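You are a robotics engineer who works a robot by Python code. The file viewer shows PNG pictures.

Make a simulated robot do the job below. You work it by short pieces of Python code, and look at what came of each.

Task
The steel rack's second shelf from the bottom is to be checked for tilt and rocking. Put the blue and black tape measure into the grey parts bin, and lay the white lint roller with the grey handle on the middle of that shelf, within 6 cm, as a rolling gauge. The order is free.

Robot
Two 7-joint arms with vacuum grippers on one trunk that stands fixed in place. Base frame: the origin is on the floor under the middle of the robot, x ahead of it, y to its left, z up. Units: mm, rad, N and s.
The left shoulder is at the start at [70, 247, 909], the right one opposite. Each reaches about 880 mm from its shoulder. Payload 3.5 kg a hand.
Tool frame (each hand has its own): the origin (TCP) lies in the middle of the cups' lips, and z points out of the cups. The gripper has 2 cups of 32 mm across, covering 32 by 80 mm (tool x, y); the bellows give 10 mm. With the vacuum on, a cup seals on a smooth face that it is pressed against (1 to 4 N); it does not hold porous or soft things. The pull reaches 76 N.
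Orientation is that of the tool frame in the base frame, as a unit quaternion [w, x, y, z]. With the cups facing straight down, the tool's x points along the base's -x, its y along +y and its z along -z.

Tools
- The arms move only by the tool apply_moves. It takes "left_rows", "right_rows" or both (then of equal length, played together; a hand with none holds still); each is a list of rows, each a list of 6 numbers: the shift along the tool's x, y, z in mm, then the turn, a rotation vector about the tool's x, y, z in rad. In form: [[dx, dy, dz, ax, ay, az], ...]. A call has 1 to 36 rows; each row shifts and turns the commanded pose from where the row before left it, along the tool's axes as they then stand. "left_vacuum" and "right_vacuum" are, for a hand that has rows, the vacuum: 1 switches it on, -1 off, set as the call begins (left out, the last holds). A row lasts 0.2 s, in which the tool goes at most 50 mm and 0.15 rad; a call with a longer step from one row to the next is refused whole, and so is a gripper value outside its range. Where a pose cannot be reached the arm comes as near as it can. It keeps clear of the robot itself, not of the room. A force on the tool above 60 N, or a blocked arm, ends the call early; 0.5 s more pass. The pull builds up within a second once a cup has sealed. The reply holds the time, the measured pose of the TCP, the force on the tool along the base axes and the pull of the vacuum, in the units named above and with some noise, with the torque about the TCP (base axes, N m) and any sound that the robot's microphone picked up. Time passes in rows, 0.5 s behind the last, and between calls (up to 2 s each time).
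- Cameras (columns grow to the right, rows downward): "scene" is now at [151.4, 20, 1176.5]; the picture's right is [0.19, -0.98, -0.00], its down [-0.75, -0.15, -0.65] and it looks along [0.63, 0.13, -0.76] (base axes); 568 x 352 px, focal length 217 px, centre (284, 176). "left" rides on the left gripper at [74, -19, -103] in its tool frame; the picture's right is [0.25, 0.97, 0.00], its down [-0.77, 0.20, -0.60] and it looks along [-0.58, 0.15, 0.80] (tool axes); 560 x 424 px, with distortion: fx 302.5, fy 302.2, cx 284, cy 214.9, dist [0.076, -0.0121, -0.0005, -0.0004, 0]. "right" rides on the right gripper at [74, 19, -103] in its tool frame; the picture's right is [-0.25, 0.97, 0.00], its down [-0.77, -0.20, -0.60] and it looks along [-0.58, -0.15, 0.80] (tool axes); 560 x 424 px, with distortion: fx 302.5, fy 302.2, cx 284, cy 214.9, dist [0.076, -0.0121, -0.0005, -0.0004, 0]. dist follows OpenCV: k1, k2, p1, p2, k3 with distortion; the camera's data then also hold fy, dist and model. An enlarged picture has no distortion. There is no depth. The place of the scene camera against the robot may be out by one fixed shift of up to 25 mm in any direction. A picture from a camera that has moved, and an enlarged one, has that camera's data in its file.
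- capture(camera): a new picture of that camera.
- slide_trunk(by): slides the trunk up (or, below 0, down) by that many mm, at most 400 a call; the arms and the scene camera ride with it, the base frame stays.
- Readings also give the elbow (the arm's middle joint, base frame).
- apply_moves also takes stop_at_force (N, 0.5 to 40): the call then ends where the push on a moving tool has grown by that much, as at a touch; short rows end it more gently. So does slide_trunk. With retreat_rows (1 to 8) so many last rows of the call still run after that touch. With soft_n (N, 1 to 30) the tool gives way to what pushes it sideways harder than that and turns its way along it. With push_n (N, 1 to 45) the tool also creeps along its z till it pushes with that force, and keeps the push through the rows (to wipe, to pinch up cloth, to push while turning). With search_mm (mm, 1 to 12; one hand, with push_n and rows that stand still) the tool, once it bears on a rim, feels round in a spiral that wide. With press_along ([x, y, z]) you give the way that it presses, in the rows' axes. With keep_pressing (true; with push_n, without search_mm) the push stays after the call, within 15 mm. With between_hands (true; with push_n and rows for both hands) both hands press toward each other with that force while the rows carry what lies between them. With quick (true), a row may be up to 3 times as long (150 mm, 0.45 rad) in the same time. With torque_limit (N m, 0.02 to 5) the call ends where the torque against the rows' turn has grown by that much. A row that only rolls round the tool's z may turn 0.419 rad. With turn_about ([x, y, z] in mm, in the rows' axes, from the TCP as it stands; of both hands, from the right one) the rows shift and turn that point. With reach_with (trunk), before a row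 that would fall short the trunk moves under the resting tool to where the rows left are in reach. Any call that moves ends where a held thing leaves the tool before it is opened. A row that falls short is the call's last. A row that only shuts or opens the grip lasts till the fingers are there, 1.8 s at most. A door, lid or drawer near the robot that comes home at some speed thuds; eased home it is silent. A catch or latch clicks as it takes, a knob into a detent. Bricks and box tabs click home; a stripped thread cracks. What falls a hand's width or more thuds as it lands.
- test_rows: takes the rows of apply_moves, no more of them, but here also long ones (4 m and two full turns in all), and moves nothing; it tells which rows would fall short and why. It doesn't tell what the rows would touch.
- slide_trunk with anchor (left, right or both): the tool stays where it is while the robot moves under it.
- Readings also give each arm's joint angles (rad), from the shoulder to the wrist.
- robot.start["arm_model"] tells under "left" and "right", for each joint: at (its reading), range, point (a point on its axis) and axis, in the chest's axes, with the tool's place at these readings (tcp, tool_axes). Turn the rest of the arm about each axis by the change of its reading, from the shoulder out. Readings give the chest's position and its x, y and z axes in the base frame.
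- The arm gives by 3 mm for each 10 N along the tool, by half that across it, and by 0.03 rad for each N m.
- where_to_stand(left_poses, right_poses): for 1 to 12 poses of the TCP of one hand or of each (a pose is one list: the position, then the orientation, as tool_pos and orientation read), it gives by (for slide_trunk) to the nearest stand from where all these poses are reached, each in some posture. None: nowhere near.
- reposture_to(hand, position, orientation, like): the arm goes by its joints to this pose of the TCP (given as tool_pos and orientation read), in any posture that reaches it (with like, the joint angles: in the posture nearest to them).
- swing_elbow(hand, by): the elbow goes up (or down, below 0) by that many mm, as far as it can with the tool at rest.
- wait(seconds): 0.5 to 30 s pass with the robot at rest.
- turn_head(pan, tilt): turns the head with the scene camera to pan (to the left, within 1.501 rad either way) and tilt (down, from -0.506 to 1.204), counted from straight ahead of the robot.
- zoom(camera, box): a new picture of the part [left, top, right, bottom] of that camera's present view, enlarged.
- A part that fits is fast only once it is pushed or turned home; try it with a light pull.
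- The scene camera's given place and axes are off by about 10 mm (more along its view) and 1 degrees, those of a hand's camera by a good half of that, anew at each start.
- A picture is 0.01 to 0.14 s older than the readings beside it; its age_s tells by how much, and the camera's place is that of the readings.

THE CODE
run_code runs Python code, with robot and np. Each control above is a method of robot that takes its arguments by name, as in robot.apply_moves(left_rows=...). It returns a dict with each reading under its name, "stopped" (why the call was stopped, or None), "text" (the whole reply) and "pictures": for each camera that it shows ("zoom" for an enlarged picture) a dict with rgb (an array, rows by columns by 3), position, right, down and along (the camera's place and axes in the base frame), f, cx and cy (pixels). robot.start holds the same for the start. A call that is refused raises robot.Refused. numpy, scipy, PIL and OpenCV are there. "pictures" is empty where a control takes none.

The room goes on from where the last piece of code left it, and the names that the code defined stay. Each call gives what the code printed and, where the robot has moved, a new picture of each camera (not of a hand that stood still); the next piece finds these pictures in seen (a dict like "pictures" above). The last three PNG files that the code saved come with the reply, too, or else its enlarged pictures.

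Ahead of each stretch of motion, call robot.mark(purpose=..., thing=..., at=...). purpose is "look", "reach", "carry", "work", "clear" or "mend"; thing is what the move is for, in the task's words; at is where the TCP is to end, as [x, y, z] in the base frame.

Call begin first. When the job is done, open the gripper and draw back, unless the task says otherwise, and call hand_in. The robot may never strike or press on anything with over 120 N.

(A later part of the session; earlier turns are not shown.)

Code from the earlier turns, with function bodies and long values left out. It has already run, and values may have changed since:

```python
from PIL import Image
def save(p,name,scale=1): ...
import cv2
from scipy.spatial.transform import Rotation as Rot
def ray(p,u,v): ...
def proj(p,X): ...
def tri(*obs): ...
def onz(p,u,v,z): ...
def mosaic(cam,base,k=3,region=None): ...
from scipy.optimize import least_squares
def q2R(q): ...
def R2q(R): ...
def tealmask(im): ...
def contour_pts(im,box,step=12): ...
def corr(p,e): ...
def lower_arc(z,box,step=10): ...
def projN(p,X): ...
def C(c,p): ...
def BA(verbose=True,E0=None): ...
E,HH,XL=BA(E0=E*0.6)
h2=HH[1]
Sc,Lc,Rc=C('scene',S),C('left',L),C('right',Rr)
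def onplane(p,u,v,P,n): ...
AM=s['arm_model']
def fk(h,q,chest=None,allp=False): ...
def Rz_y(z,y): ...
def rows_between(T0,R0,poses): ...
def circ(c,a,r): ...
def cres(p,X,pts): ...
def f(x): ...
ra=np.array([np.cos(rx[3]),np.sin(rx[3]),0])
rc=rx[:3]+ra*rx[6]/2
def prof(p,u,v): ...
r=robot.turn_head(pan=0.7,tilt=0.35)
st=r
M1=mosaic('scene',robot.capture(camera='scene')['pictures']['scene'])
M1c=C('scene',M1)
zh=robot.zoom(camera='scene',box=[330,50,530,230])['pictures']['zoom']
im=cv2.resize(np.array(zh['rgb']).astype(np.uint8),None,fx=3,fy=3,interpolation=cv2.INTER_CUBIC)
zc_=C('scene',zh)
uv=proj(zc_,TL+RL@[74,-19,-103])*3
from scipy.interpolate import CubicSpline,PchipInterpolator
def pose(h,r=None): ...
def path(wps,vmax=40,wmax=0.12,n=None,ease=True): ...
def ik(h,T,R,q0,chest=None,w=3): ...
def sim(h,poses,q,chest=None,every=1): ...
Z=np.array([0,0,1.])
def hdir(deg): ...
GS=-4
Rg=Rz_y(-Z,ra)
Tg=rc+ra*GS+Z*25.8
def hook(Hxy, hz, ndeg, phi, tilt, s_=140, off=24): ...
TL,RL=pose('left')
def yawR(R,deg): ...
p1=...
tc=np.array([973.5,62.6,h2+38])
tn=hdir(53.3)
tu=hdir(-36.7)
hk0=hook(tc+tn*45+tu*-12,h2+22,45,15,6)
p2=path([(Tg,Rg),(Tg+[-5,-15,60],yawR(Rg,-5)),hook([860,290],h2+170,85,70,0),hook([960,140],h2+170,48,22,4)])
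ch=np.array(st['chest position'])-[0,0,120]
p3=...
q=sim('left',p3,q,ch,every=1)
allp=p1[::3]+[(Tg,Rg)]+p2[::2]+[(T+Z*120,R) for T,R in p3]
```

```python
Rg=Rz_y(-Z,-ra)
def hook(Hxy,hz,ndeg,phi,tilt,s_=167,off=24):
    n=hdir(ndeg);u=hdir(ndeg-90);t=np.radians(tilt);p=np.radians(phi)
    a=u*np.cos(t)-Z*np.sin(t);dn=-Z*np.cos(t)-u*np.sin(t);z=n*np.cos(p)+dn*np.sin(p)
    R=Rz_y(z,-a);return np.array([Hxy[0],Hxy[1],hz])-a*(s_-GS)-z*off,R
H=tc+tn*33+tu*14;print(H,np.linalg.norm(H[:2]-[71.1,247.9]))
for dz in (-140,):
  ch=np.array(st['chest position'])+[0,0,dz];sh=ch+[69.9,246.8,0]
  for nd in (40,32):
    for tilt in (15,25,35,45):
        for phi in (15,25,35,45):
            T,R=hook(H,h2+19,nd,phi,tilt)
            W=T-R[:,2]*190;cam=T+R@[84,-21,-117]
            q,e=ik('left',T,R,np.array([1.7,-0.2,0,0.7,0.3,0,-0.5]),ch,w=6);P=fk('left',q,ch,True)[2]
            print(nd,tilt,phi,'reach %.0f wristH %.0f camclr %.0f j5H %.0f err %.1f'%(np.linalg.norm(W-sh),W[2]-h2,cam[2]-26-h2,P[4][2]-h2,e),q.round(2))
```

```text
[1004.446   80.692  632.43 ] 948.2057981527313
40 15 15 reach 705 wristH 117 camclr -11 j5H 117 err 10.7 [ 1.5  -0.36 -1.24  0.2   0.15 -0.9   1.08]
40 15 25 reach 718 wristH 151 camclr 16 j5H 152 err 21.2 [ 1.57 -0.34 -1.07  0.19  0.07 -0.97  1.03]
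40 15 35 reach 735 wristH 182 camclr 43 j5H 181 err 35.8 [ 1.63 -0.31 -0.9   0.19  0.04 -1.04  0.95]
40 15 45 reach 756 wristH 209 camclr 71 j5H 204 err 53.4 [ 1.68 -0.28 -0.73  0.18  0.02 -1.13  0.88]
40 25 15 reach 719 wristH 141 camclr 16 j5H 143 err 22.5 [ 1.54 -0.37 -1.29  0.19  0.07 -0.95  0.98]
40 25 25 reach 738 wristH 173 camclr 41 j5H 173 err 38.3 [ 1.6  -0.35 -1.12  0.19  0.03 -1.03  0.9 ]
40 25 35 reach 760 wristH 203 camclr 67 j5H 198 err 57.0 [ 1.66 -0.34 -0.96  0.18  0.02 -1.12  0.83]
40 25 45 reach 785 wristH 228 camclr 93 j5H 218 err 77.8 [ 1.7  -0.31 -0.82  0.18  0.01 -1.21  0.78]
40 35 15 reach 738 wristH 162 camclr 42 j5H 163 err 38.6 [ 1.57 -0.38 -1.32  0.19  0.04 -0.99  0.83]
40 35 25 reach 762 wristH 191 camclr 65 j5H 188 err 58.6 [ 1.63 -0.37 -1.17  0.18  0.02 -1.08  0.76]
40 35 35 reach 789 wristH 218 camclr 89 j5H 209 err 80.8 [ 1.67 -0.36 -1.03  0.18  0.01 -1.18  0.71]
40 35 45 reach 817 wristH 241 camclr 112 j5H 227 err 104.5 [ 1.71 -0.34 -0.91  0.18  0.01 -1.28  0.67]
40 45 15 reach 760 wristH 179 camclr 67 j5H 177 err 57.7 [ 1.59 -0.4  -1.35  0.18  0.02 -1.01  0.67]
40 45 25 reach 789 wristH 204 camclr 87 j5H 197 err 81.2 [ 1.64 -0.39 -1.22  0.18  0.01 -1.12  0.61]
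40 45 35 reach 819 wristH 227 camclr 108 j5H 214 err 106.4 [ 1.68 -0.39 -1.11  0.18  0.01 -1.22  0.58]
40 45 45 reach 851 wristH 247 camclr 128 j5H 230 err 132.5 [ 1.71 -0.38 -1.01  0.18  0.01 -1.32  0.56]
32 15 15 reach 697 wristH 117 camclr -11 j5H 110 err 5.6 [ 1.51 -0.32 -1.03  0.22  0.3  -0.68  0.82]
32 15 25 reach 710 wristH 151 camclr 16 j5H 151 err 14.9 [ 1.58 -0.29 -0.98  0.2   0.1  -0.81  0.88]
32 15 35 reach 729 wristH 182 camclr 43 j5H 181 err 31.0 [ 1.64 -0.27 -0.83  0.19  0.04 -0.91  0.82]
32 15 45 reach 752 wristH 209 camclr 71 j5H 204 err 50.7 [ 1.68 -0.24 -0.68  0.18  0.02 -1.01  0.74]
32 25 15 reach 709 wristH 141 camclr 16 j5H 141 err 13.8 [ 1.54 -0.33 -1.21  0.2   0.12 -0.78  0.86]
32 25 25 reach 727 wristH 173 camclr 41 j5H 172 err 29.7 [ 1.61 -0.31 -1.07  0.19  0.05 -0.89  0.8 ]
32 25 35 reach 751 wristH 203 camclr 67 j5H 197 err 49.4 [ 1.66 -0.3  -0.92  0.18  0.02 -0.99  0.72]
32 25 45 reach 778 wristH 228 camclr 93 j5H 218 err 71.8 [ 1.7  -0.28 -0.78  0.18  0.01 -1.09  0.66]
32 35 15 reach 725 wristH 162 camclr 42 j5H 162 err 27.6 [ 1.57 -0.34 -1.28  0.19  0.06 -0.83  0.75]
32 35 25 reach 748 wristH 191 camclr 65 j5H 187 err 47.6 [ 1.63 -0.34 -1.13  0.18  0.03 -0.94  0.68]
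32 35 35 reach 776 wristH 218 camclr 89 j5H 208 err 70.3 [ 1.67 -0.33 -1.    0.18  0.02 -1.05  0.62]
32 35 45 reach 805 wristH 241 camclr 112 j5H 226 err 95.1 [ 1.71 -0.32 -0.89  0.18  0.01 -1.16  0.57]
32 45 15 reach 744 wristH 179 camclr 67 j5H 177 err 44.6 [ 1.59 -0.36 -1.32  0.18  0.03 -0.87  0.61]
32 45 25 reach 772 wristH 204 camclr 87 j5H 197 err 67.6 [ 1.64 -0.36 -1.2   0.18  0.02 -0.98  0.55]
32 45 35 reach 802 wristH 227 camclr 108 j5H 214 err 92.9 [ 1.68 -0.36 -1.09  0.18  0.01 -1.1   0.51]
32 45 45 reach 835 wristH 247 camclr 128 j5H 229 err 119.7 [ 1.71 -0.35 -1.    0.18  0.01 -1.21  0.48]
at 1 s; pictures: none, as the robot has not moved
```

```python
ch=np.array(st['chest position'])+[0,0,-150];sh=ch+[69.9,246.8,0]
from scipy.optimize import brentq
for wh in (75,95):
  for nd in (45,38,30):
    for tilt in (6,15,25,35,45,55):
        g=lambda phi:(lambda T,R:(T-R[:,2]*190)[2]-h2-wh)(*hook(H,h2+19,nd,phi,tilt))
        try:phi=brentq(g,-80,60)
        except Exception:continue
        T,R=hook(H,h2+19,nd,phi,tilt)
        W=T-R[:,2]*190;cam=T+R@[84,-21,-117]
        q,e=ik('left',T,R,np.array([1.7,-0.2,0,0.7,0.3,0,-0.5]),ch,w=4);P=fk('left',q,ch,True)[2]
        print(wh,nd,tilt,'phi %.0f reach %.0f camclr %.0f j5H %.0f err %.1f'%(phi,np.linalg.norm(W-sh),cam[2]-26-h2,P[4][2]-h2,e),q.round(2))
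```

```text
75 45 6 phi 10 reach 702 camclr -48 j5H 80 err 7.3 [ 1.44 -0.38 -1.41  0.19  0.11 -0.96  1.4 ]
75 45 15 phi 3 reach 704 camclr -41 j5H 80 err 9.0 [ 1.43 -0.38 -1.56  0.19  0.09 -0.98  1.33]
75 45 25 phi -5 reach 703 camclr -30 j5H 79 err 8.8 [ 1.41 -0.38 -1.72  0.19  0.09 -0.95  1.23]
75 45 35 phi -14 reach 700 camclr -15 j5H 75 err 6.1 [ 1.4  -0.37 -1.85  0.19  0.14 -0.86  1.09]
75 45 45 phi -25 reach 693 camclr 3 j5H 104 err 1.9 [ 1.52 -0.22  0.78  0.18  0.29  0.89 -1.56]
75 45 55 phi -43 reach 686 camclr 25 j5H 88 err 0.4 [ 1.55 -0.25 -0.13  0.24  0.49  0.59 -0.85]
75 38 6 phi 10 reach 691 camclr -48 j5H 66 err 2.3 [ 1.44 -0.36 -1.16  0.23  0.37 -0.74  1.07]
75 38 15 phi 3 reach 693 camclr -41 j5H 65 err 2.6 [ 1.42 -0.36 -1.36  0.23  0.33 -0.77  1.06]
75 38 25 phi -5 reach 692 camclr -30 j5H 63 err 2.6 [ 1.4  -0.36 -1.52  0.22  0.34 -0.73  0.97]
75 38 35 phi -14 reach 690 camclr -15 j5H 57 err 2.4 [ 1.39 -0.34 -1.59  0.23  0.42 -0.62  0.8 ]
75 38 45 phi -25 reach 687 camclr 3 j5H 102 err 0.9 [ 1.54 -0.22  0.35  0.19  0.48  0.67 -1.06]
75 38 55 phi -43 reach 688 camclr 25 j5H 89 err 0.2 [ 1.57 -0.21 -0.26  0.3   0.37  0.62 -0.72]
75 30 6 phi 10 reach 686 camclr -48 j5H 118 err 1.4 [ 1.52 -0.14  1.13  0.16  0.52  0.67 -0.94]
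75 30 15 phi 3 reach 686 camclr -41 j5H 60 err 2.0 [ 1.45 -0.32 -0.99  0.24  0.52 -0.45  0.71]
75 30 25 phi -5 reach 686 camclr -30 j5H 56 err 2.2 [ 1.43 -0.32 -1.16  0.23  0.53 -0.42  0.65]
75 30 35 phi -14 reach 686 camclr -15 j5H 104 err 0.9 [ 1.54 -0.2   0.41  0.19  0.51  0.59 -0.89]
75 30 45 phi -25 reach 687 camclr 3 j5H 92 err 0.4 [ 1.55 -0.21 -0.03  0.24  0.46  0.53 -0.69]
75 30 55 phi -43 reach 697 camclr 25 j5H 93 err 3.5 [ 1.53 -0.1  -0.17  0.19  0.05  0.63 -0.9 ]
95 45 6 phi 16 reach 703 camclr -33 j5H 100 err 8.7 [ 1.49 -0.37 -1.28  0.19  0.09 -0.97  1.34]
95 45 15 phi 9 reach 707 camclr -27 j5H 101 err 11.9 [ 1.47 -0.38 -1.44  0.19  0.06 -0.99  1.28]
95 45 25 phi 1 reach 709 camclr -17 j5H 100 err 13.5 [ 1.46 -0.39 -1.6   0.19  0.06 -0.97  1.18]
95 45 35 phi -7 reach 708 camclr -4 j5H 99 err 12.5 [ 1.45 -0.38 -1.75  0.19  0.06 -0.91  1.07]
95 45 45 phi -17 reach 703 camclr 13 j5H 95 err 8.3 [ 1.43 -0.36 -1.88  0.19  0.11 -0.78  0.94]
95 45 55 phi -31 reach 693 camclr 33 j5H 120 err 2.2 [ 1.56 -0.21  0.61  0.18  0.3   0.73 -1.59]
95 38 6 phi 16 reach 694 camclr -33 j5H 89 err 2.6 [ 1.49 -0.35 -1.08  0.22  0.29 -0.78  1.05]
95 38 15 phi 9 reach 696 camclr -27 j5H 91 err 3.5 [ 1.47 -0.36 -1.31  0.21  0.22 -0.82  1.08]
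95 38 25 phi 1 reach 697 camclr -17 j5H 91 err 4.2 [ 1.45 -0.36 -1.5   0.2   0.2  -0.81  1.03]
95 38 35 phi -7 reach 696 camclr -4 j5H 88 err 3.9 [ 1.44 -0.35 -1.63  0.21  0.23 -0.74  0.91]
95 38 45 phi -17 reach 693 camclr 13 j5H 80 err 3.1 [ 1.42 -0.33 -1.65  0.21  0.34 -0.57  0.7 ]
95 38 55 phi -31 reach 689 camclr 33 j5H 113 err 1.1 [ 1.57 -0.23  0.12  0.2   0.42  0.53 -1.06]
95 30 6 phi 16 reach 689 camclr -33 j5H 88 err 1.8 [ 1.52 -0.3  -0.75  0.24  0.45 -0.51  0.7 ]
95 30 15 phi 9 reach 689 camclr -27 j5H 83 err 2.0 [ 1.49 -0.32 -0.97  0.23  0.44 -0.54  0.72]
95 30 25 phi 1 reach 690 camclr -17 j5H 80 err 2.2 [ 1.47 -0.33 -1.16  0.23  0.43 -0.52  0.68]
95 30 35 phi -7 reach 689 camclr -4 j5H 76 err 2.4 [ 1.45 -0.32 -1.28  0.22  0.45 -0.44  0.58]
95 30 45 phi -17 reach 689 camclr 13 j5H 119 err 1.3 [ 1.57 -0.2   0.37  0.19  0.44  0.54 -1.07]
95 30 55 phi -31 reach 690 camclr 33 j5H 108 err 0.5 [ 1.58 -0.19 -0.16  0.24  0.32  0.48 -0.79]
at 1 s; pictures: none, as the robot has not moved
```

```python
GS=-6;Tg=rc+ra*GS+Z*25.8
def hookw(Hxy,hz,nd,tilt,wh,s_=167):
    phi=brentq(lambda phi:(lambda T,R:(T-R[:,2]*190)[2]-hz-wh)(*hook(Hxy,hz,nd,phi,tilt,s_)),-80,80)
    return hook(Hxy,hz,nd,phi,tilt,s_)
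p1=path([(TL,RL),([505,175,1010],yawR(RL,8)),([485,280,810],yawR(RL,65)),([570,345,735],yawR(RL,108)),(Tg+[-8,-3,55],Rg)])
q=sim('left',p1,st['left_joint angles'],every=3)
DZ=185
Hs=tc+tn*52+tu*6
p2=path([(Tg,Rg),(Tg+[-5,-15,60],yawR(Rg,-5)),hook([890,290],h2+170,85,65,10),hookw(Hs-[15,0,0],h2+40+DZ,33,50,70)])
print(len(p1),len(p2))
q=sim('left',p2,q,every=3)
ch=np.array(st['chest position'])-[0,0,DZ]
p3=path([hookw(Hs-[15,0,0],h2+40,33,50,70),hookw(H,h2+19,33,50,70),hookw(H-tn*40,h2+19,30,45,80),hookw([930,0],h2+19,20,25,120),hook([870,-35],h2+19,10,35,8),hook([820,-55],h2+22,5,42,5)])
q=sim('left',p3,q,ch,every=1)
allp=p1[::4]+[(Tg,Rg)]+p2[::2]+[(T+Z*DZ,R) for T,R in p3]
print(len(allp));print(robot.test_rows(left_rows=rows_between(TL,RL,allp))['text'])
```

```text
0 [ 553.  141. 1040.] err 0.0 [ 2.78 -0.08  0.24  1.29  0.15 -1.48  0.12] elb [ 226.  213. 1230.] j5 [ 476.  149. 1237.] wr [ 553.  141. 1230.]
3 [499. 194. 983.] err 0.0 [ 2.92  0.03  0.23  1.68  0.24 -1.24  0.24] elb [ 179.  252. 1250.] j5 [ 426.  194. 1199.] wr [ 499.  194. 1173.]
6 [489. 233. 906.] err 0.0 [ 2.87  0.12  0.21  1.87  0.32 -1.    0.51] elb [ 196.  285. 1243.] j5 [ 424.  227. 1138.] wr [ 489.  233. 1096.]
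9 [485. 264. 838.] err 0.0 [ 2.78  0.21  0.19  1.97  0.38 -0.8   0.8 ] elb [ 225.  316. 1225.] j5 [ 430.  255. 1082.] wr [ 485.  264. 1028.]
12 [493. 297. 787.] err 0.0 [ 2.67  0.28  0.16  1.98  0.42 -0.67  1.06] elb [ 255.  343. 1201.] j5 [ 446.  285. 1037.] wr [493. 297. 977.]
15 [537. 327. 752.] err 0.0 [ 2.51  0.33  0.16  1.81  0.46 -0.66  1.31] elb [ 296.  358. 1165.] j5 [ 492.  310. 1003.] wr [536. 327. 942.]
18 [594. 357. 725.] err 0.0 [ 2.33  0.35  0.19  1.54  0.51 -0.73  1.54] elb [ 337.  364. 1119.] j5 [548. 333. 973.] wr [593. 357. 915.]
21 [668. 385. 705.] err 0.0 [ 2.09  0.31  0.21  1.1   0.57 -0.91  1.75] elb [ 384.  349. 1051.] j5 [618. 349. 943.] wr [668. 385. 895.]
23 [695. 394. 701.] err 0.0 [ 1.98  0.27  0.2   0.88  0.57 -1.02  1.82] elb [ 401.  337. 1017.] j5 [644. 353. 931.] wr [696. 394. 891.]
24 32
0 [702. 395. 658.] err 0.0 [ 1.88  0.27  0.21  0.81  0.53 -1.    1.83] elb [411. 336. 984.] j5 [650. 355. 890.] wr [702. 395. 848.]
3 [700. 364. 739.] err 0.0 [ 2.03  0.18  0.12  0.88  0.51 -1.12  1.68] elb [ 400.  308. 1038.] j5 [647. 321. 963.] wr [705. 359. 929.]
6 [706. 337. 773.] err 0.0 [ 2.02  0.02 -0.07  0.78  0.39 -1.32  1.49] elb [ 407.  258. 1035.] j5 [658. 275. 982.] wr [725. 309. 960.]
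9 [715. 311. 798.] err 0.0 [ 1.96 -0.11 -0.28  0.65  0.25 -1.46  1.34] elb [ 411.  217. 1017.] j5 [667. 227. 988.] wr [740. 251. 977.]
12 [732. 281. 832.] err 0.0 [ 1.89 -0.23 -0.52  0.48  0.11 -1.56  1.23] elb [413. 181. 993.] j5 [671. 170. 995.] wr [748. 179. 992.]
15 [756. 256. 863.] err 0.0 [ 1.84 -0.33 -0.76  0.4   0.01 -1.52  1.12] elb [410. 154. 978.] j5 [665. 121. 995.] wr [743. 119. 994.]
18 [782. 236. 888.] err 0.2 [ 1.82 -0.4  -1.07  0.41 -0.4  -1.33  1.33] elb [404. 133. 978.] j5 [ 658.   96. 1005.] wr [730.  80. 982.]
21 [811. 221. 907.] err 0.1 [ 1.74 -0.38 -1.55  0.22 -0.83 -1.07  1.65] elb [410. 145. 967.] j5 [ 654.   75. 1009.] wr [715.  66. 961.]
24 [842. 208. 923.] err 0.3 [ 1.68 -0.35 -2.32  0.03 -1.01 -0.57  2.02] elb [411. 148. 967.] j5 [647.  46. 977.] wr [706.  76. 936.]
27 [875. 197. 935.] err 20.0 [ 1.6  -0.3  -2.57  0.03 -0.69 -0.48  1.92] elb [417. 159. 946.] j5 [659.  72. 935.] wr [730.  95. 912.]
30 [907. 190. 944.] err 23.0 [ 1.54 -0.19 -2.57  0.03 -0.2  -0.48  1.64] elb [426. 198. 924.] j5 [676. 139. 898.] wr [753. 139. 889.]
31 [911. 189. 945.] err 21.1 [ 1.53 -0.17 -2.57  0.03 -0.13 -0.47  1.61] elb [427. 204. 921.] j5 [677. 149. 893.] wr [755. 146. 887.]
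0 [917. 182. 751.] err 14.8 [ 1.52 -0.18 -2.57  0.03 -0.13 -0.48  1.61] elb [427. 202. 732.] j5 [676. 144. 701.] wr [753. 141. 694.]
1 [920. 164. 737.] err 7.9 [ 1.5  -0.21 -2.57  0.03 -0.16 -0.5   1.62] elb [425. 191. 726.] j5 [672. 127. 691.] wr [749. 123. 681.]
2 [903. 150. 733.] err 14.2 [ 1.53 -0.27 -2.57  0.03 -0.35 -0.51  1.75] elb [421. 168. 734.] j5 [664.  88. 704.] wr [740.  91. 688.]
3 [891. 145. 728.] err 16.3 [ 1.55 -0.32 -2.57  0.03 -0.51 -0.49  1.87] elb [416. 153. 742.] j5 [656.  61. 717.] wr [731.  71. 697.]
4 [882. 143. 721.] err 15.7 [ 1.57 -0.35 -2.57  0.03 -0.64 -0.44  1.98] elb [413. 142. 748.] j5 [650.  43. 729.] wr [722.  59. 705.]
5 [874. 141. 713.] err 14.6 [ 1.58 -0.37 -2.57  0.03 -0.74 -0.38  2.08] elb [410. 135. 754.] j5 [646.  31. 739.] wr [716.  52. 713.]
6 [867. 140. 705.] err 14.2 [ 1.6  -0.38 -2.57  0.03 -0.82 -0.3   2.17] elb [408. 130. 760.] j5 [642.  23. 749.] wr [710.  48. 722.]
7 [860. 138. 697.] err 15.4 [ 1.62 -0.39 -2.57  0.03 -0.88 -0.21  2.24] elb [406. 127. 766.] j5 [639.  18. 759.] wr [706.  46. 731.]
8 [851. 136. 687.] err 18.8 [ 1.64 -0.4  -2.57  0.03 -0.92 -0.1   2.3 ] elb [405. 126. 772.] j5 [638.  15. 768.] wr [703.  46. 740.]
9 [845. 135. 676.] err 22.6 [ 1.65 -0.39 -2.57  0.03 -0.95  0.01  2.34] elb [405. 127. 776.] j5 [638.  18. 775.] wr [703.  50. 747.]
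10 [838. 133. 664.] err 26.7 [ 1.67 -0.38 -2.43  0.03 -0.96  0.03  2.3 ] elb [407. 135. 781.] j5 [641.  27. 788.] wr [704.  57. 754.]
11 [829. 131. 655.] err 30.9 [ 1.7  -0.36 -2.27  0.03 -0.99  0.03  2.22] elb [409. 146. 788.] j5 [644.  40. 804.] wr [704.  65. 763.]
12 [814. 126. 650.] err 36.3 [ 1.74 -0.34 -2.1   0.03 -1.04  0.03  2.13] elb [410. 155. 796.] j5 [645.  52. 824.] wr [702.  72. 776.]
13 [797. 118. 648.] err 43.2 [ 1.76 -0.33 -2.    0.03 -1.1   0.04  2.05] elb [409. 158. 803.] j5 [643.  55. 840.] wr [697.  72. 787.]
14 [787. 114. 648.] err 46.6 [ 1.78 -0.33 -1.96  0.03 -1.13  0.04  2.01] elb [408. 159. 807.] j5 [641.  56. 848.] wr [694.  71. 793.]
38
Traceback (most recent call last):
  File "code18", line 17, in <module>
    print(len(allp));print(robot.test_rows(left_rows=rows_between(TL,RL,allp))['text'])
                           ~~~~~~~~~~~~~~~^^^^^^^^^^^^^^^^^^^^^^^^^^^^^^^^^^^^
Refused: the rows must be a list of 1 to 36 entries
at 1 s; pictures: none, as the robot has not moved
```

```python
def ik(h,T,R,q0,chest=None,w=1.0):
    lo,hi=np.array(AM[h]['range']).T;lo=lo.copy();lo[3]=0.17
    def f(q):
        t,r=fk(h,q,chest);return np.r_[t-T,Rot.from_matrix(R.T@r).as_rotvec()*300,(q-q0)*w,1.0*q[2]]
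    o=least_squares(f,np.clip(q0,lo+1e-4,hi-1e-4),bounds=(lo,hi));return o.x,np.linalg.norm(o.fun[:6])
def wpath(wps,**k):
    # waypoints given as TCP poses; the wrist centre is what runs on the smooth curve
    ws=[(np.array(T,float)-R[:,2]*190,R) for T,R in wps]
    dense=path(ws,n=60,ease=False)
    return path([wps[0]]+[(W+R[:,2]*190,R) for W,R in dense],**k)
def byw(W,R):return np.array(W,float)+R[:,2]*190,R
def slerp(Ra,Rb,t):return Ra@Rot.from_rotvec(Rot.from_matrix(Ra.T@Rb).as_rotvec()*t).as_matrix()
Th,Rh=hookw(H,h2+19,33,50,70);print(Th,Rh,Rot.from_matrix(Rg.T@Rh).magnitude())
q=sim('left',p1,st['left_joint angles'],every=6)
p2=wpath([(Tg,Rg),(Tg+[-8,-10,45],Rg),byw([660,280,850],slerp(Rg,Rh,0.4)),byw([690,165,735],Rh)])
print(len(p2));q=sim('left',p2,q,every=3)
for T,R in p2[::3]:print('tip',(T+R@[0,-186,24]).round(0),'cam',(T+R@[84,-21,-117]).round(0))
p3=path([p2[-1],hookw(Hs,h2+30,33,50,65),hookw(H,h2+19,33,50,70),hookw(H-tn*40,h2+19,30,45,80),hookw([930,0],h2+19,20,25,120),hook([870,-35],h2+19,10,35,8),hook([820,-55],h2+22,5,42,5)])
q=sim('left',p3,q,ch,every=1)
allp=p1[::5]+[(Tg,Rg)]+p2[::3]+[(T+Z*DZ,R) for T,R in p3]
print(len(allp));print(robot.test_rows(left_rows=rows_between(TL,RL,allp[:36]))['text'])
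```

```text
[921.401 169.32  738.943] [[ 0.01  -0.35   0.937]
 [ 0.82   0.539  0.193]
 [-0.573  0.766  0.292]] 3.0935447564842034
0 [ 553.  141. 1040.] err 0.0 [ 2.78 -0.08  0.23  1.29  0.12 -1.48  0.14] elb [ 226.  213. 1230.] j5 [ 476.  151. 1237.] wr [ 553.  141. 1230.]
6 [489. 233. 906.] err 0.0 [ 2.89  0.02  0.07  1.88  0.07 -1.01  0.61] elb [ 191.  253. 1246.] j5 [ 423.  234. 1137.] wr [ 489.  233. 1096.]
12 [493. 297. 787.] err 0.0 [ 2.68  0.14 -0.01  1.98  0.16 -0.69  1.15] elb [ 255.  298. 1212.] j5 [ 444.  289. 1037.] wr [493. 297. 977.]
18 [594. 357. 725.] err 0.0 [ 2.35  0.25  0.03  1.56  0.27 -0.76  1.67] elb [ 339.  336. 1129.] j5 [543. 338. 972.] wr [593. 357. 915.]
23 [695. 394. 701.] err 0.0 [ 2.01  0.24  0.05  0.94  0.3  -1.04  2.04] elb [ 399.  332. 1027.] j5 [636. 365. 930.] wr [696. 394. 891.]
30
0 [702. 395. 658.] err 0.0 [ 1.91  0.24  0.06  0.87  0.26 -1.01  2.06] elb [409. 332. 994.] j5 [642. 367. 889.] wr [702. 395. 848.]
3 [689. 328. 689.] err 0.0 [ 2.06  0.27  0.17  1.1   0.19 -0.92  2.28] elb [ 391.  340. 1042.] j5 [620. 344. 924.] wr [681. 357. 877.]
6 [702. 255. 698.] err 0.0 [ 2.06  0.33  0.26  1.2  -0.07 -0.78  2.67] elb [ 385.  358. 1043.] j5 [608. 343. 914.] wr [670. 330. 870.]
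9 [725. 198. 718.] err 0.0 [ 2.04  0.36  0.31  1.23 -0.3  -0.58  3.  ] elb [ 386.  364. 1035.] j5 [603. 338. 898.] wr [664. 307. 861.]
12 [754. 155. 743.] err 0.0 [ 1.92  0.5   0.7   1.27 -0.1  -0.37  3.  ] elb [384. 400. 996.] j5 [600. 316. 883.] wr [660. 280. 850.]
15 [787. 126. 764.] err 0.0 [ 1.71  0.56  1.09  1.26 -0.01 -0.13  3.  ] elb [388. 413. 937.] j5 [602. 293. 858.] wr [661. 250. 832.]
18 [818. 117. 784.] err 0.0 [ 1.5   0.54  1.39  1.23 -0.08  0.08  3.  ] elb [391. 407. 880.] j5 [604. 273. 823.] wr [664. 224. 811.]
21 [843. 128. 800.] err 0.0 [ 1.33  0.48  1.58  1.16 -0.27  0.24  3.  ] elb [393. 385. 831.] j5 [607. 250. 782.] wr [669. 203. 790.]
24 [859. 154. 806.] err 0.0 [ 1.2   0.37  1.73  1.03 -0.5   0.34  3.  ] elb [394. 350. 790.] j5 [611. 220. 742.] wr [676. 185. 767.]
27 [867. 189. 797.] err 0.0 [ 1.1   0.22  1.92  0.83 -0.73  0.35  3.  ] elb [392. 296. 757.] j5 [619. 183. 706.] wr [686. 170. 743.]
29 [868. 202. 791.] err 0.0 [ 1.07  0.15  2.01  0.74 -0.79  0.32  3.  ] elb [392. 272. 750.] j5 [622. 169. 697.] wr [690. 165. 735.]
tip [813. 544. 634.] cam [781. 362. 775.]
tip [786. 482. 646.] cam [767. 321. 812.]
tip [772. 409. 617.] cam [767. 297. 821.]
tip [771. 336. 601.] cam [769. 284. 827.]
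tip [780. 265. 594.] cam [770. 273. 826.]
tip [801. 198. 591.] cam [772. 262. 813.]
tip [834. 144. 599.] cam [771. 254. 794.]
tip [872. 109. 616.] cam [770. 250. 770.]
tip [910.  95. 635.] cam [768. 246. 740.]
tip [945. 100. 651.] cam [766. 240. 705.]
0 [880. 202. 785.] err 0.0 [ 1.33  0.24  2.01  0.93 -0.57  0.58  3.  ] elb [418. 307. 654.] j5 [644. 186. 680.] wr [702. 167. 728.]
1 [904. 200. 773.] err 0.0 [ 1.34  0.15  2.08  0.72 -0.54  0.41  3.  ] elb [422. 274. 656.] j5 [662. 179. 672.] wr [726. 168. 714.]
2 [926. 187. 747.] err 0.3 [ 1.41 -0.09  2.22  0.21 -0.54  0.09  3.  ] elb [423. 191. 686.] j5 [676. 150. 658.] wr [748. 157. 687.]
3 [913. 158. 735.] err 0.0 [ 1.36 -0.1   2.15  0.36 -0.62  0.32  3.  ] elb [420. 188. 667.] j5 [666. 113. 649.] wr [735. 114. 686.]
4 [897. 147. 731.] err 0.0 [ 1.33 -0.07  2.12  0.51 -0.68  0.52  3.  ] elb [419. 195. 655.] j5 [656.  92. 650.] wr [720.  89. 693.]
5 [886. 144. 724.] err 0.0 [ 1.32 -0.08  2.13  0.58 -0.73  0.65  3.  ] elb [418. 192. 651.] j5 [649.  77. 654.] wr [711.  74. 701.]
6 [878. 142. 717.] err 0.0 [ 1.31 -0.1   2.17  0.61 -0.76  0.75  3.  ] elb [417. 187. 650.] j5 [644.  65. 661.] wr [704.  64. 709.]
7 [870. 140. 709.] err 0.0 [ 1.3  -0.11  2.22  0.64 -0.78  0.83  3.  ] elb [416. 183. 648.] j5 [639.  56. 668.] wr [699.  58. 717.]
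8 [862. 139. 700.] err 0.0 [ 1.29 -0.12  2.28  0.69 -0.8   0.91  3.  ] elb [415. 181. 645.] j5 [635.  50. 676.] wr [694.  55. 726.]
9 [854. 137. 690.] err 0.0 [ 1.27 -0.11  2.33  0.76 -0.8   1.01  3.  ] elb [414. 185. 640.] j5 [630.  50. 684.] wr [687.  56. 735.]
10 [846. 135. 678.] err 0.0 [ 1.24 -0.11  2.39  0.83 -0.79  1.09  3.  ] elb [413. 187. 632.] j5 [625.  53. 690.] wr [683.  62. 741.]
11 [839. 133. 666.] err 0.0 [ 1.22 -0.11  2.48  0.89 -0.76  1.16  3.  ] elb [411. 189. 624.] j5 [621.  59. 696.] wr [679.  70. 746.]
12 [830. 131. 656.] err 0.0 [ 1.19 -0.11  2.55  0.95 -0.73  1.23  3.  ] elb [408. 191. 616.] j5 [617.  67. 703.] wr [675.  80. 752.]
13 [816. 126. 650.] err 7.8 [ 1.16 -0.09  2.57  1.05 -0.73  1.37  3.  ] elb [406. 197. 607.] j5 [606.  71. 709.] wr [662.  84. 761.]
14 [797. 118. 648.] err 8.5 [ 1.14 -0.08  2.57  1.14 -0.71  1.48  3.  ] elb [404. 203. 599.] j5 [596.  73. 714.] wr [649.  84. 769.]
15 [787. 114. 648.] err 8.8 [ 1.13 -0.07  2.57  1.18 -0.71  1.53  3.  ] elb [403. 205. 596.] j5 [590.  73. 717.] wr [642.  84. 773.]
32
left hand would fall short: row 30, 31, 32 (row 30: joint 3, 7 at its end (1 is at the shoulder); short by 6.0 mm and 0.07 rad; another posture of the arm reaches the last pose; with reach_with the robot looks for a place from which the rows are in reach)
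at 1 s; pictures: scene
```

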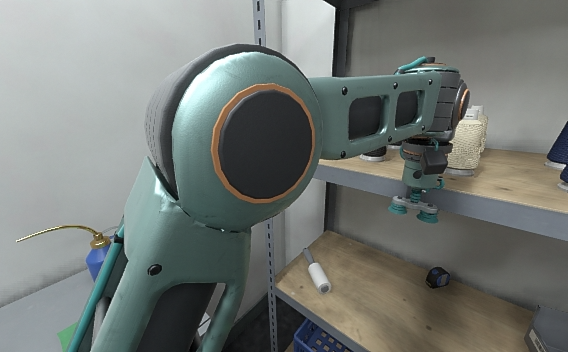

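```python
def orth(R):U,_,V=np.linalg.svd(R);return U@V
def ikk(h,T,R,q,chest=None):
    for _ in range(6):q,e=ik(h,T,R,np.array(q,float),chest)
    return q,e
qa,e=ikk('left',Tg+[-8,-10,45],Rg,[2,0.2,0,0.9,0.1,-1,2.2]);print(qa,e)
Pb=byw([690,165,735],Rh)
qb,e=ikk('left',*Pb,[1.7,-0.2,0,0.8,0.3,0.9,-0.8]);print(qb,e)
def jpath(h,qa,qb,chest=None,n=12,shape=None):
    out=[]
    for t in np.linspace(0,1,n+1)[1:-1]:
        w=np.full(7,t) if shape is None else shape(t)
        T,R=fk(h,qa+(qb-qa)*w,chest);out.append((T,orth(R)))
    return out
shp=lambda t:np.array([t**2,t,t,t,t,t**1.6,t])
p2=path([(Tg,Rg),(Tg+[-8,-10,45],Rg)]+jpath('left',qa,qb,shape=shp)+[Pb],wmax=0.135)
print(len(p2));q=sim('left',p2,qa,every=4)
for T,R in p2[::3]:print('tip',(T+R@[0,-186,24]).round(0),'cam',(T+R@[84,-21,-117]).round(0))
q=sim('left',p3,q,ch,every=1)
allp=p1[::5]+[(Tg,Rg)]+p2[::4]+[(T+Z*DZ,R) for T,R in p3]
print(len(allp));print(robot.test_rows(left_rows=rows_between(TL,RL,allp[:36]))['text'])
```

```text
[ 2.003  0.218 -0.015  0.964  0.149 -1.024  2.164] 3.323469349038928e-05
[ 1.679 -0.195  0.053  0.799  0.648  0.92  -0.543] 0.000212209080815087
30
0 [701. 395. 658.] err 0.0 [ 1.92  0.23 -0.01  0.89  0.14 -1.01  2.16] elb [409. 330. 998.] j5 [639. 373. 889.] wr [701. 395. 848.]
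4 [718. 375. 698.] err 0.0 [ 2.    0.15 -0.08  0.95  0.09 -0.95  1.91] elb [ 405.  302. 1027.] j5 [639. 342. 926.] wr [703. 360. 887.]
8 [762. 362. 704.] err 0.0 [ 1.98  0.05 -0.13  0.93  0.11 -0.75  1.5 ] elb [ 411.  271. 1021.] j5 [646. 304. 921.] wr [711. 324. 883.]
12 [807. 350. 714.] err 0.0 [ 1.94 -0.02 -0.14  0.91  0.22 -0.49  1.08] elb [ 415.  244. 1009.] j5 [651. 266. 905.] wr [715. 289. 868.]
16 [847. 332. 730.] err 0.0 [ 1.89 -0.09 -0.13  0.89  0.34 -0.19  0.67] elb [419. 221. 990.] j5 [652. 227. 879.] wr [715. 256. 844.]
20 [874. 302. 751.] err 0.0 [ 1.82 -0.15 -0.12  0.86  0.46  0.12  0.29] elb [422. 200. 966.] j5 [651. 192. 848.] wr [712. 225. 814.]
24 [882. 259. 773.] err 0.0 [ 1.75 -0.21 -0.11  0.83  0.59  0.47 -0.04] elb [422. 179. 939.] j5 [644. 157. 810.] wr [703. 195. 777.]
28 [870. 207. 789.] err 0.0 [ 1.66 -0.25 -0.1   0.77  0.71  0.79 -0.34] elb [419. 162. 907.] j5 [634. 125. 770.] wr [691. 167. 739.]
29 [868. 202. 791.] err 0.0 [ 1.65 -0.25 -0.08  0.77  0.72  0.84 -0.39] elb [419. 162. 906.] j5 [633. 123. 767.] wr [690. 165. 735.]
tip [813. 544. 634.] cam [780. 361. 775.]
tip [852. 499. 683.] cam [774. 323. 813.]
tip [915. 430. 715.] cam [767. 280. 813.]
tip [957. 356. 744.] cam [758. 250. 800.]
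tip [977. 283. 759.] cam [750. 232. 777.]
tip [979. 218. 757.] cam [747. 226. 750.]
tip [972. 167. 739.] cam [748. 229. 723.]
tip [964. 132. 711.] cam [755. 235. 703.]
tip [957. 114. 681.] cam [762. 241. 692.]
tip [956. 107. 659.] cam [767. 239. 691.]
0 [880. 202. 785.] err 0.0 [ 2.01 -0.26 -0.1   0.93  0.55  0.67 -0.49] elb [397. 160. 844.] j5 [636. 133. 751.] wr [702. 167. 728.]
1 [904. 200. 773.] err 0.0 [ 1.9  -0.22 -0.1   0.74  0.48  0.63 -0.59] elb [411. 172. 808.] j5 [657. 140. 736.] wr [726. 168. 714.]
2 [926. 187. 747.] err 0.0 [ 1.7  -0.19 -0.05  0.38  0.42  0.53 -0.76] elb [423. 181. 738.] j5 [675. 137. 703.] wr [748. 157. 687.]
3 [913. 158. 735.] err 0.0 [ 1.71 -0.26  0.02  0.41  0.57  0.49 -0.72] elb [417. 155. 742.] j5 [663.  89. 702.] wr [735. 113. 686.]
4 [897. 147. 731.] err 0.0 [ 1.77 -0.31  0.07  0.5   0.7   0.45 -0.61] elb [410. 138. 761.] j5 [651.  59. 712.] wr [720.  89. 693.]
5 [886. 144. 724.] err 0.0 [ 1.8  -0.33  0.1   0.53  0.78  0.37 -0.52] elb [406. 128. 770.] j5 [643.  41. 719.] wr [711.  74. 701.]
6 [878. 142. 717.] err 0.0 [ 1.83 -0.35  0.12  0.56  0.83  0.28 -0.43] elb [402. 121. 778.] j5 [638.  29. 727.] wr [704.  64. 709.]
7 [870. 140. 709.] err 0.0 [ 1.86 -0.36  0.13  0.6   0.85  0.19 -0.34] elb [399. 117. 788.] j5 [632.  22. 735.] wr [699.  58. 717.]
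8 [862. 139. 700.] err 0.0 [ 1.9  -0.37  0.14  0.66  0.85  0.1  -0.25] elb [395. 116. 803.] j5 [627.  20. 744.] wr [694.  55. 726.]
9 [854. 137. 690.] err 0.0 [ 1.97 -0.36  0.15  0.76  0.81  0.03 -0.15] elb [390. 118. 823.] j5 [620.  23. 755.] wr [687.  56. 735.]
10 [846. 135. 678.] err 0.0 [ 2.02 -0.35  0.16  0.85  0.74 -0.04 -0.07] elb [386. 122. 841.] j5 [615.  32. 765.] wr [683.  62. 741.]
11 [839. 133. 666.] err 0.0 [ 2.07 -0.32  0.16  0.92  0.65 -0.09  0.01] elb [382. 130. 857.] j5 [611.  45. 773.] wr [679.  70. 746.]
12 [830. 131. 656.] err 0.0 [ 2.12 -0.3   0.16  1.    0.55 -0.14  0.08] elb [378. 138. 874.] j5 [606.  60. 782.] wr [675.  80. 752.]
13 [816. 126. 650.] err 0.0 [ 2.17 -0.27  0.16  1.09  0.44 -0.19  0.13] elb [371. 147. 893.] j5 [598.  75. 796.] wr [667.  88. 762.]
14 [797. 118. 648.] err 0.0 [ 2.24 -0.27  0.15  1.18  0.35 -0.22  0.17] elb [360. 148. 911.] j5 [586.  82. 806.] wr [654.  90. 770.]
15 [787. 114. 648.] err 0.0 [ 2.27 -0.28  0.12  1.22  0.29 -0.24  0.19] elb [353. 145. 919.] j5 [580.  85. 811.] wr [648.  90. 774.]
30
every row is in reach
at 1 s; pictures: scene
```

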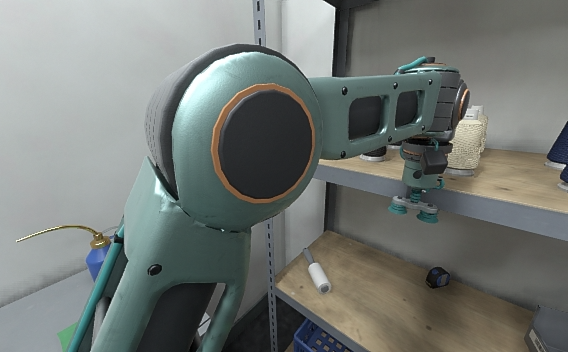

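```python
def show(r,hands=('left','right')):
    print('t',r.get('t'),'stopped:',r['stopped'])
    for k,v in r.items():
        if k in('text','pictures','stopped','t','chest axes'):continue
        if any(k.startswith(h) for h in ('left','right') if h not in hands):continue
        print(' ',k,v)
def go(left=None,right=None,**k):
    global st
    a={}
    if left is not None:a['left_rows']=rows_between(*pose('left'),left)
    if right is not None:a['right_rows']=rows_between(*pose('right'),right)
    st=robot.apply_moves(**a,**k);show(st,[h for h,p in(('left',left),('right',right)) if p is not None])
    for h,p in(('left',left),('right',right)):
        if p is not None:
            T,R=pose(h);print(h,'miss',T-p[-1][0],Rot.from_matrix(R@p[-1][1].T).as_rotvec())
    return st
def mark(purpose,thing,at):robot.mark(purpose=purpose,thing=thing,at=[round(float(a),1) for a in at])
p1=path([(TL,RL),([535,143,1046],yawR(RL,2)),([500,178,1005],yawR(RL,10)),([485,280,810],yawR(RL,65)),([570,345,735],yawR(RL,108)),(Tg+[-4,-2,45],Rg)])
print(len(p1),robot.test_rows(left_rows=rows_between(TL,RL,p1))['text'])
mark('look','second shelf',TL)
st=robot.turn_head(pan=0.195,tilt=0.867)
mark('reach','white lint roller with the grey handle',p1[-1][0])
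go(left=p1);
```

```text
24 every row is in reach
t 7.9 stopped: None
  left_tool_pos [698.8, 395.4, 691.0]
  left_orientation [0.001, 0.949, -0.316, -0.002]
  left_contact_force [0.2, -1.1, -0.1]
  left_wrist_torque [-0.01, 0.02, 0.01]
  left_pull 0.0
  left_joint angles [1.932, 0.265, 0.206, 0.824, 0.59, -1.038, 1.799]
  left_elbow [409.0, 336.0, 1003.1]
  left joints allow a turn about the tool's z of [6.283, -1.745]
  trunk travel left (down, up) [-405.0, 435.0]
  chest position [1.2, 1.2, 908.4]
  head pan, tilt [0.194, 0.867]
left miss [-0.653  0.044  0.326] [-0.001  0.004  0.002]
at 8 s; pictures: scene, left
```

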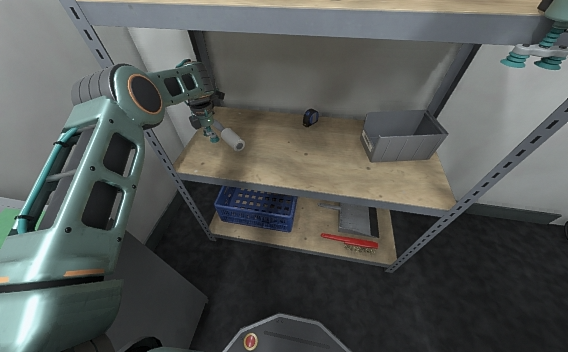

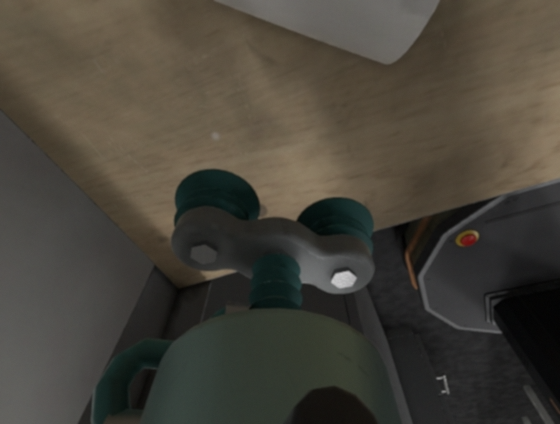

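```python
prevL=seen['left']
zr3=robot.zoom(camera='scene',box=[180,105,260,160])['pictures']['zoom']
r=robot.capture(camera='left');print(r['text']);nowL=r['pictures']['left']
save(zr3,'a.png',2)
Image.fromarray(np.hstack([prevL['rgb'],nowL['rgb']]).astype(np.uint8)).save('b.png')
S2=mosaic('scene',seen['scene'],region=(150,60,480,290));Image.fromarray(S2['rgb'][180:870,450:1440]).save('c.png')
```

```text
taken
at 8 s; pictures: a.png, b.png, c.png
```

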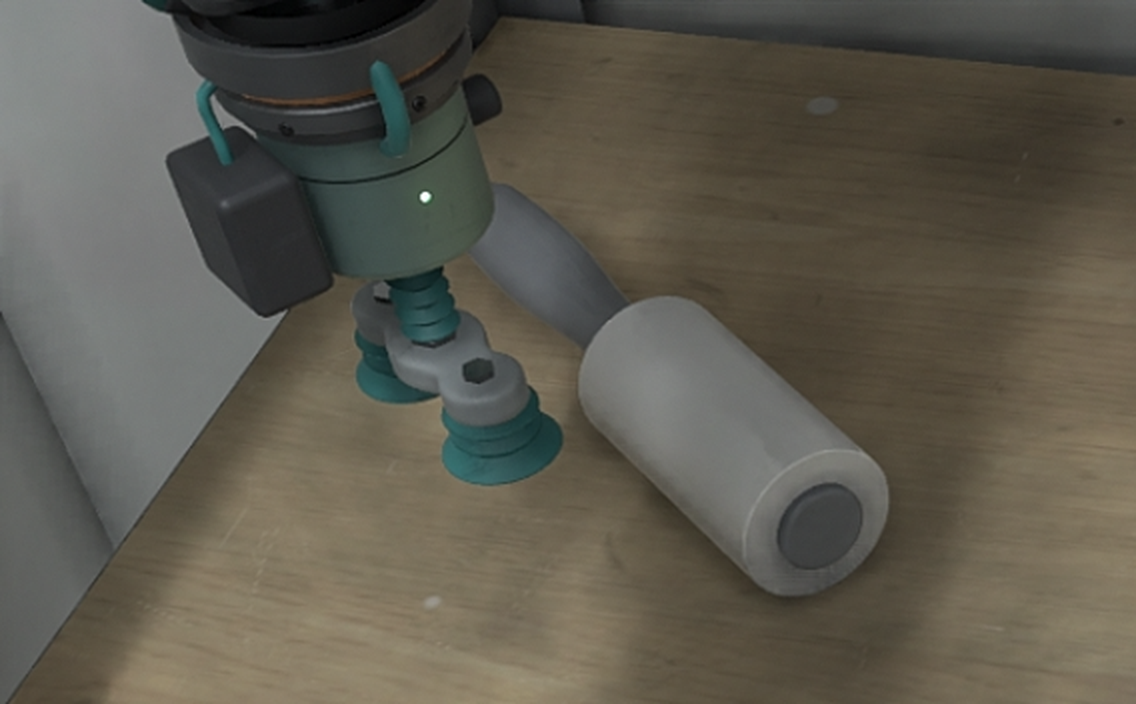

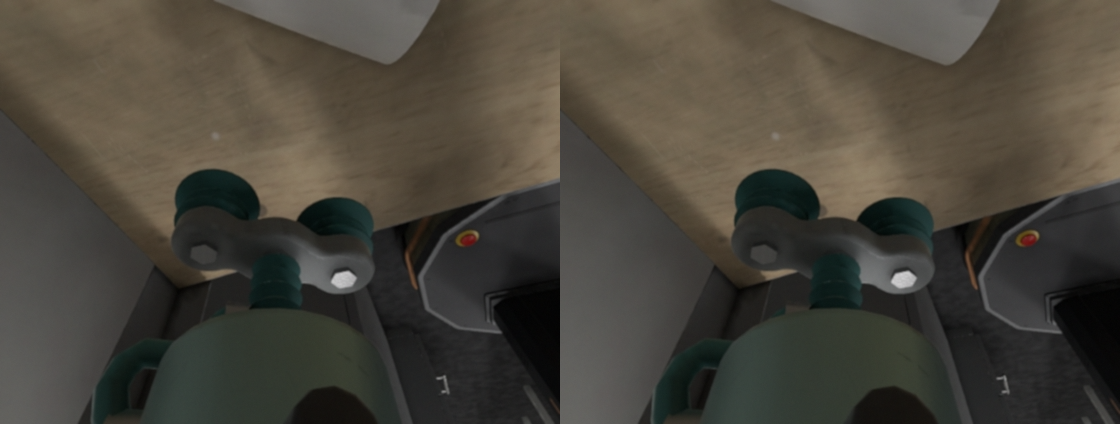

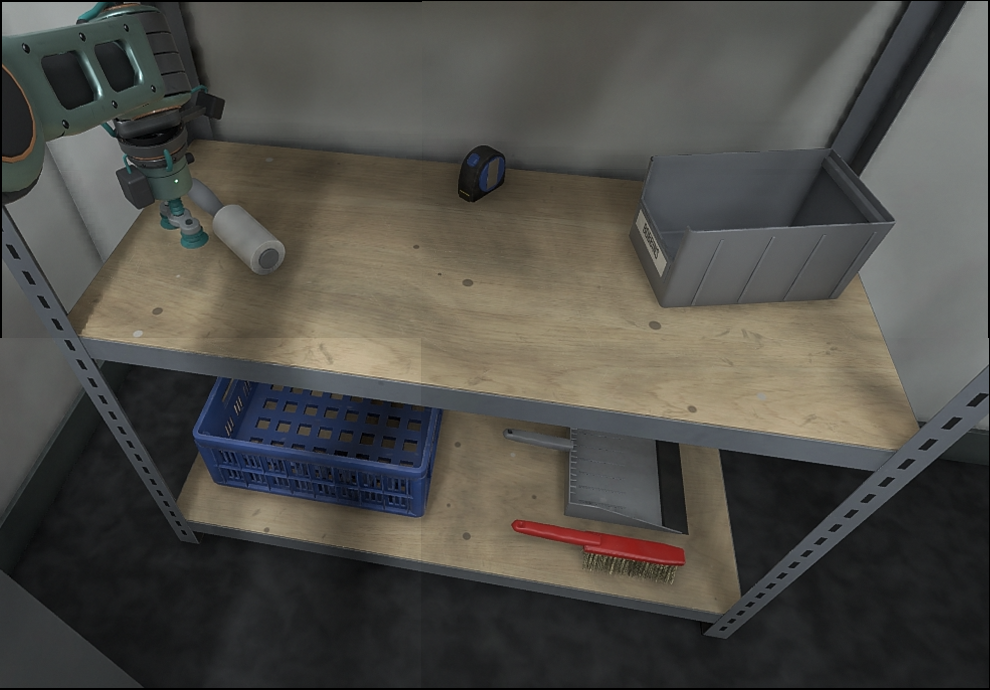

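```python
zl=robot.zoom(camera='left',box=[190,0,470,210])['pictures']['zoom'];save(zl,'a.png',2)
zr4=robot.zoom(camera='scene',box=[172,55,252,150])['pictures']['zoom'];save(zr4,'b.png',2)
a=prevL['rgb'].astype(float);b=nowL['rgb'].astype(float)
for col in (260,320,370):
    for im in (a,b):
        sat=(im[:90,col-3:col+4,0]-im[:90,col-3:col+4,2]).mean(1);print(col,np.argmax(sat>18),end='; ')
print()
c3=C('scene',zr3)
near3=np.array([(742,545),(752,505),(785,467),(830,450),(868,456),(888,495),(873,545),(835,582),(790,596),(757,582)])/2
far3=np.array([(579,385),(590,345),(625,310),(665,296),(690,301)])/2
def f(x):
    c=np.array([x[0],x[1],619.9]);a=np.array([np.cos(x[2]),np.sin(x[2]),0]);r=25.8;l=101.7
    return np.concatenate([cres(c3,circ(c,a,r),near3),cres(c3,circ(c+a*l,a,r),far3)])
o=least_squares(f,[740,315,0.93]);print(o.x,abs(o.fun).max())
ra2=np.array([np.cos(o.x[2]),np.sin(o.x[2]),0]);rc2=np.array([o.x[0],o.x[1],619.9])+ra2*50.85;print(rc2,ra2,rc2-rc)
```

```text
260 20; 260 20; 320 43; 320 43; 370 61; 370 61; 
[744.265 320.714   0.876] 1.663295318215709
[776.804 359.791 619.9  ] [0.64  0.768 0.   ] [ 69.744 -42.361   0.026]
at 8 s; pictures: a.png, b.png
```

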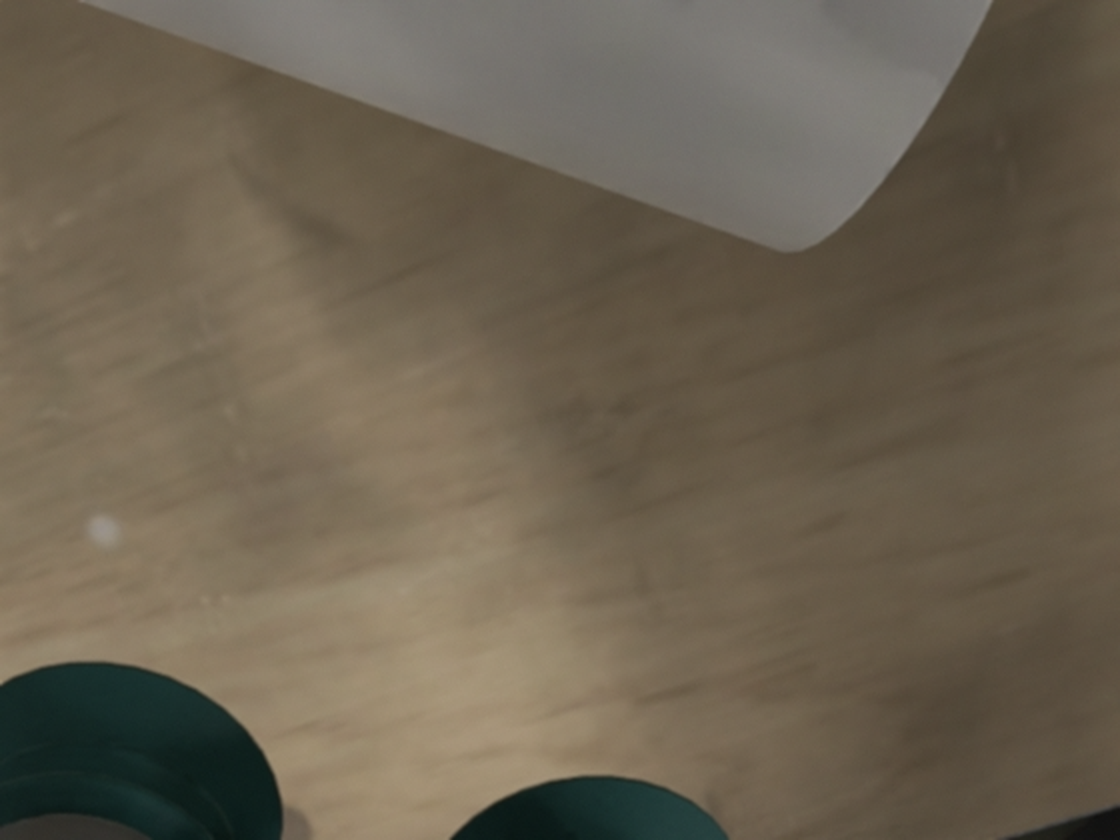

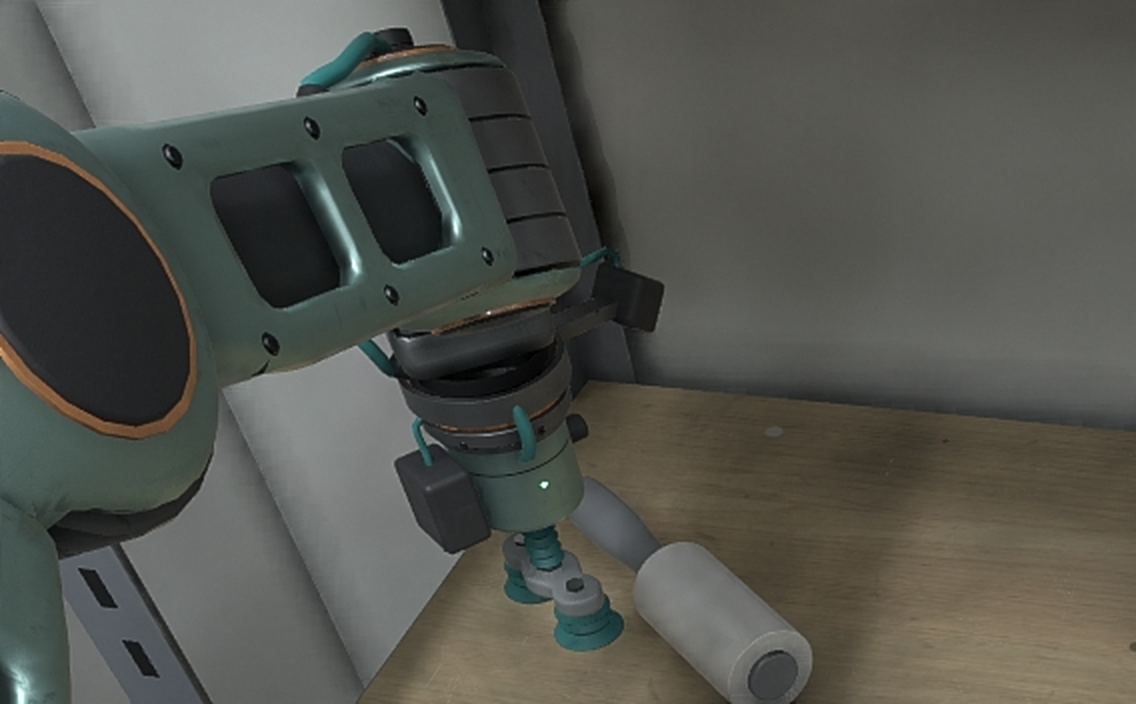

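```python
cl=C('left',zl)
def sil(p,u,v,c,a):
    o_,d=ray(p,u,v);n=np.cross(d,a);n/=np.linalg.norm(n);return abs((o_-c)@n)
print([sil(cl,u/2,v/2,rc2,ra2) for u,v in((85,2),(430,122),(770,246))])
endp=np.array([(800,251),(850,215),(910,145),(960,65),(990,3)])/2
print(cres(cl,circ(rc2-ra2*50.85,ra2,25.8),endp)/cl['f']*170)
print('white dot',tri((cl,103/2,531/2),(c3,432/2,602/2)))
T,R=pose('left')
im=cv2.resize(np.array(zr3['rgb']).astype(np.uint8),None,fx=2,fy=2,interpolation=cv2.INTER_CUBIC)
for y in(-24,24):
    for a in np.linspace(0,6.28,40):
        uv=proj(c3,T+R@[16*np.cos(a),y+16*np.sin(a),0])*2; cv2.circle(im,tuple(int(a) for a in uv),1,(255,255,0),-1)
Image.fromarray(im).save('a.png')
c4=C('scene',zr4)
for n,u,v in [('cam',594,297),('cam',600,262),('cam',664,284),('cam',653,332)]:
    print(n,R.T@(onplane(c4,u/2,v/2,T+R@[0,-8,0],R[:,1])-T))
for n,u,v in [('box',225,205),('box',265,316),('box',333,285),('box',296,178)]:
    print(n,R.T@(onplane(c3,u/2,v/2,T+R@[0,17,0],R[:,1])-T))
for al in (12,15,18):
    side=np.array([ra2[1],-ra2[0],0]);z=-Z*np.cos(np.radians(al))+side*np.sin(np.radians(al))
    Rg=Rz_y(z,-ra2);Tg=rc2+ra2*GS-z*25.8
    print(al,np.linalg.norm(Tg-z*190-[71.1,247.9,908.4]),robot.test_rows(left_rows=rows_between(T,R,path([(T,R),(Tg-z*25,Rg),(Tg+z*8,Rg)])))['text'])
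```

```text
[np.float64(29.32268391726504), np.float64(28.781811600473883), np.float64(28.76555868264263)]
[-11.671 -13.044 -14.159 -14.659 -14.574]
white dot (array([708.934, 436.   , 601.338]), array([1.309, 1.309]))
cam [  57.9     -8.    -136.231]
cam [  64.878   -8.    -149.873]
cam [  92.253   -8.    -129.45 ]
cam [  81.327   -8.    -110.157]
box [-47.552  17.    -99.607]
box [-48.394  17.    -66.84 ]
box [-29.366  17.    -66.64 ]
box [-28.823  17.    -98.466]
12 685.4850903603807 every row is in reach
15 679.0208930439778 every row is in reach
18 672.8467291217 every row is in reach
at 8 s; pictures: scene, a.png
```

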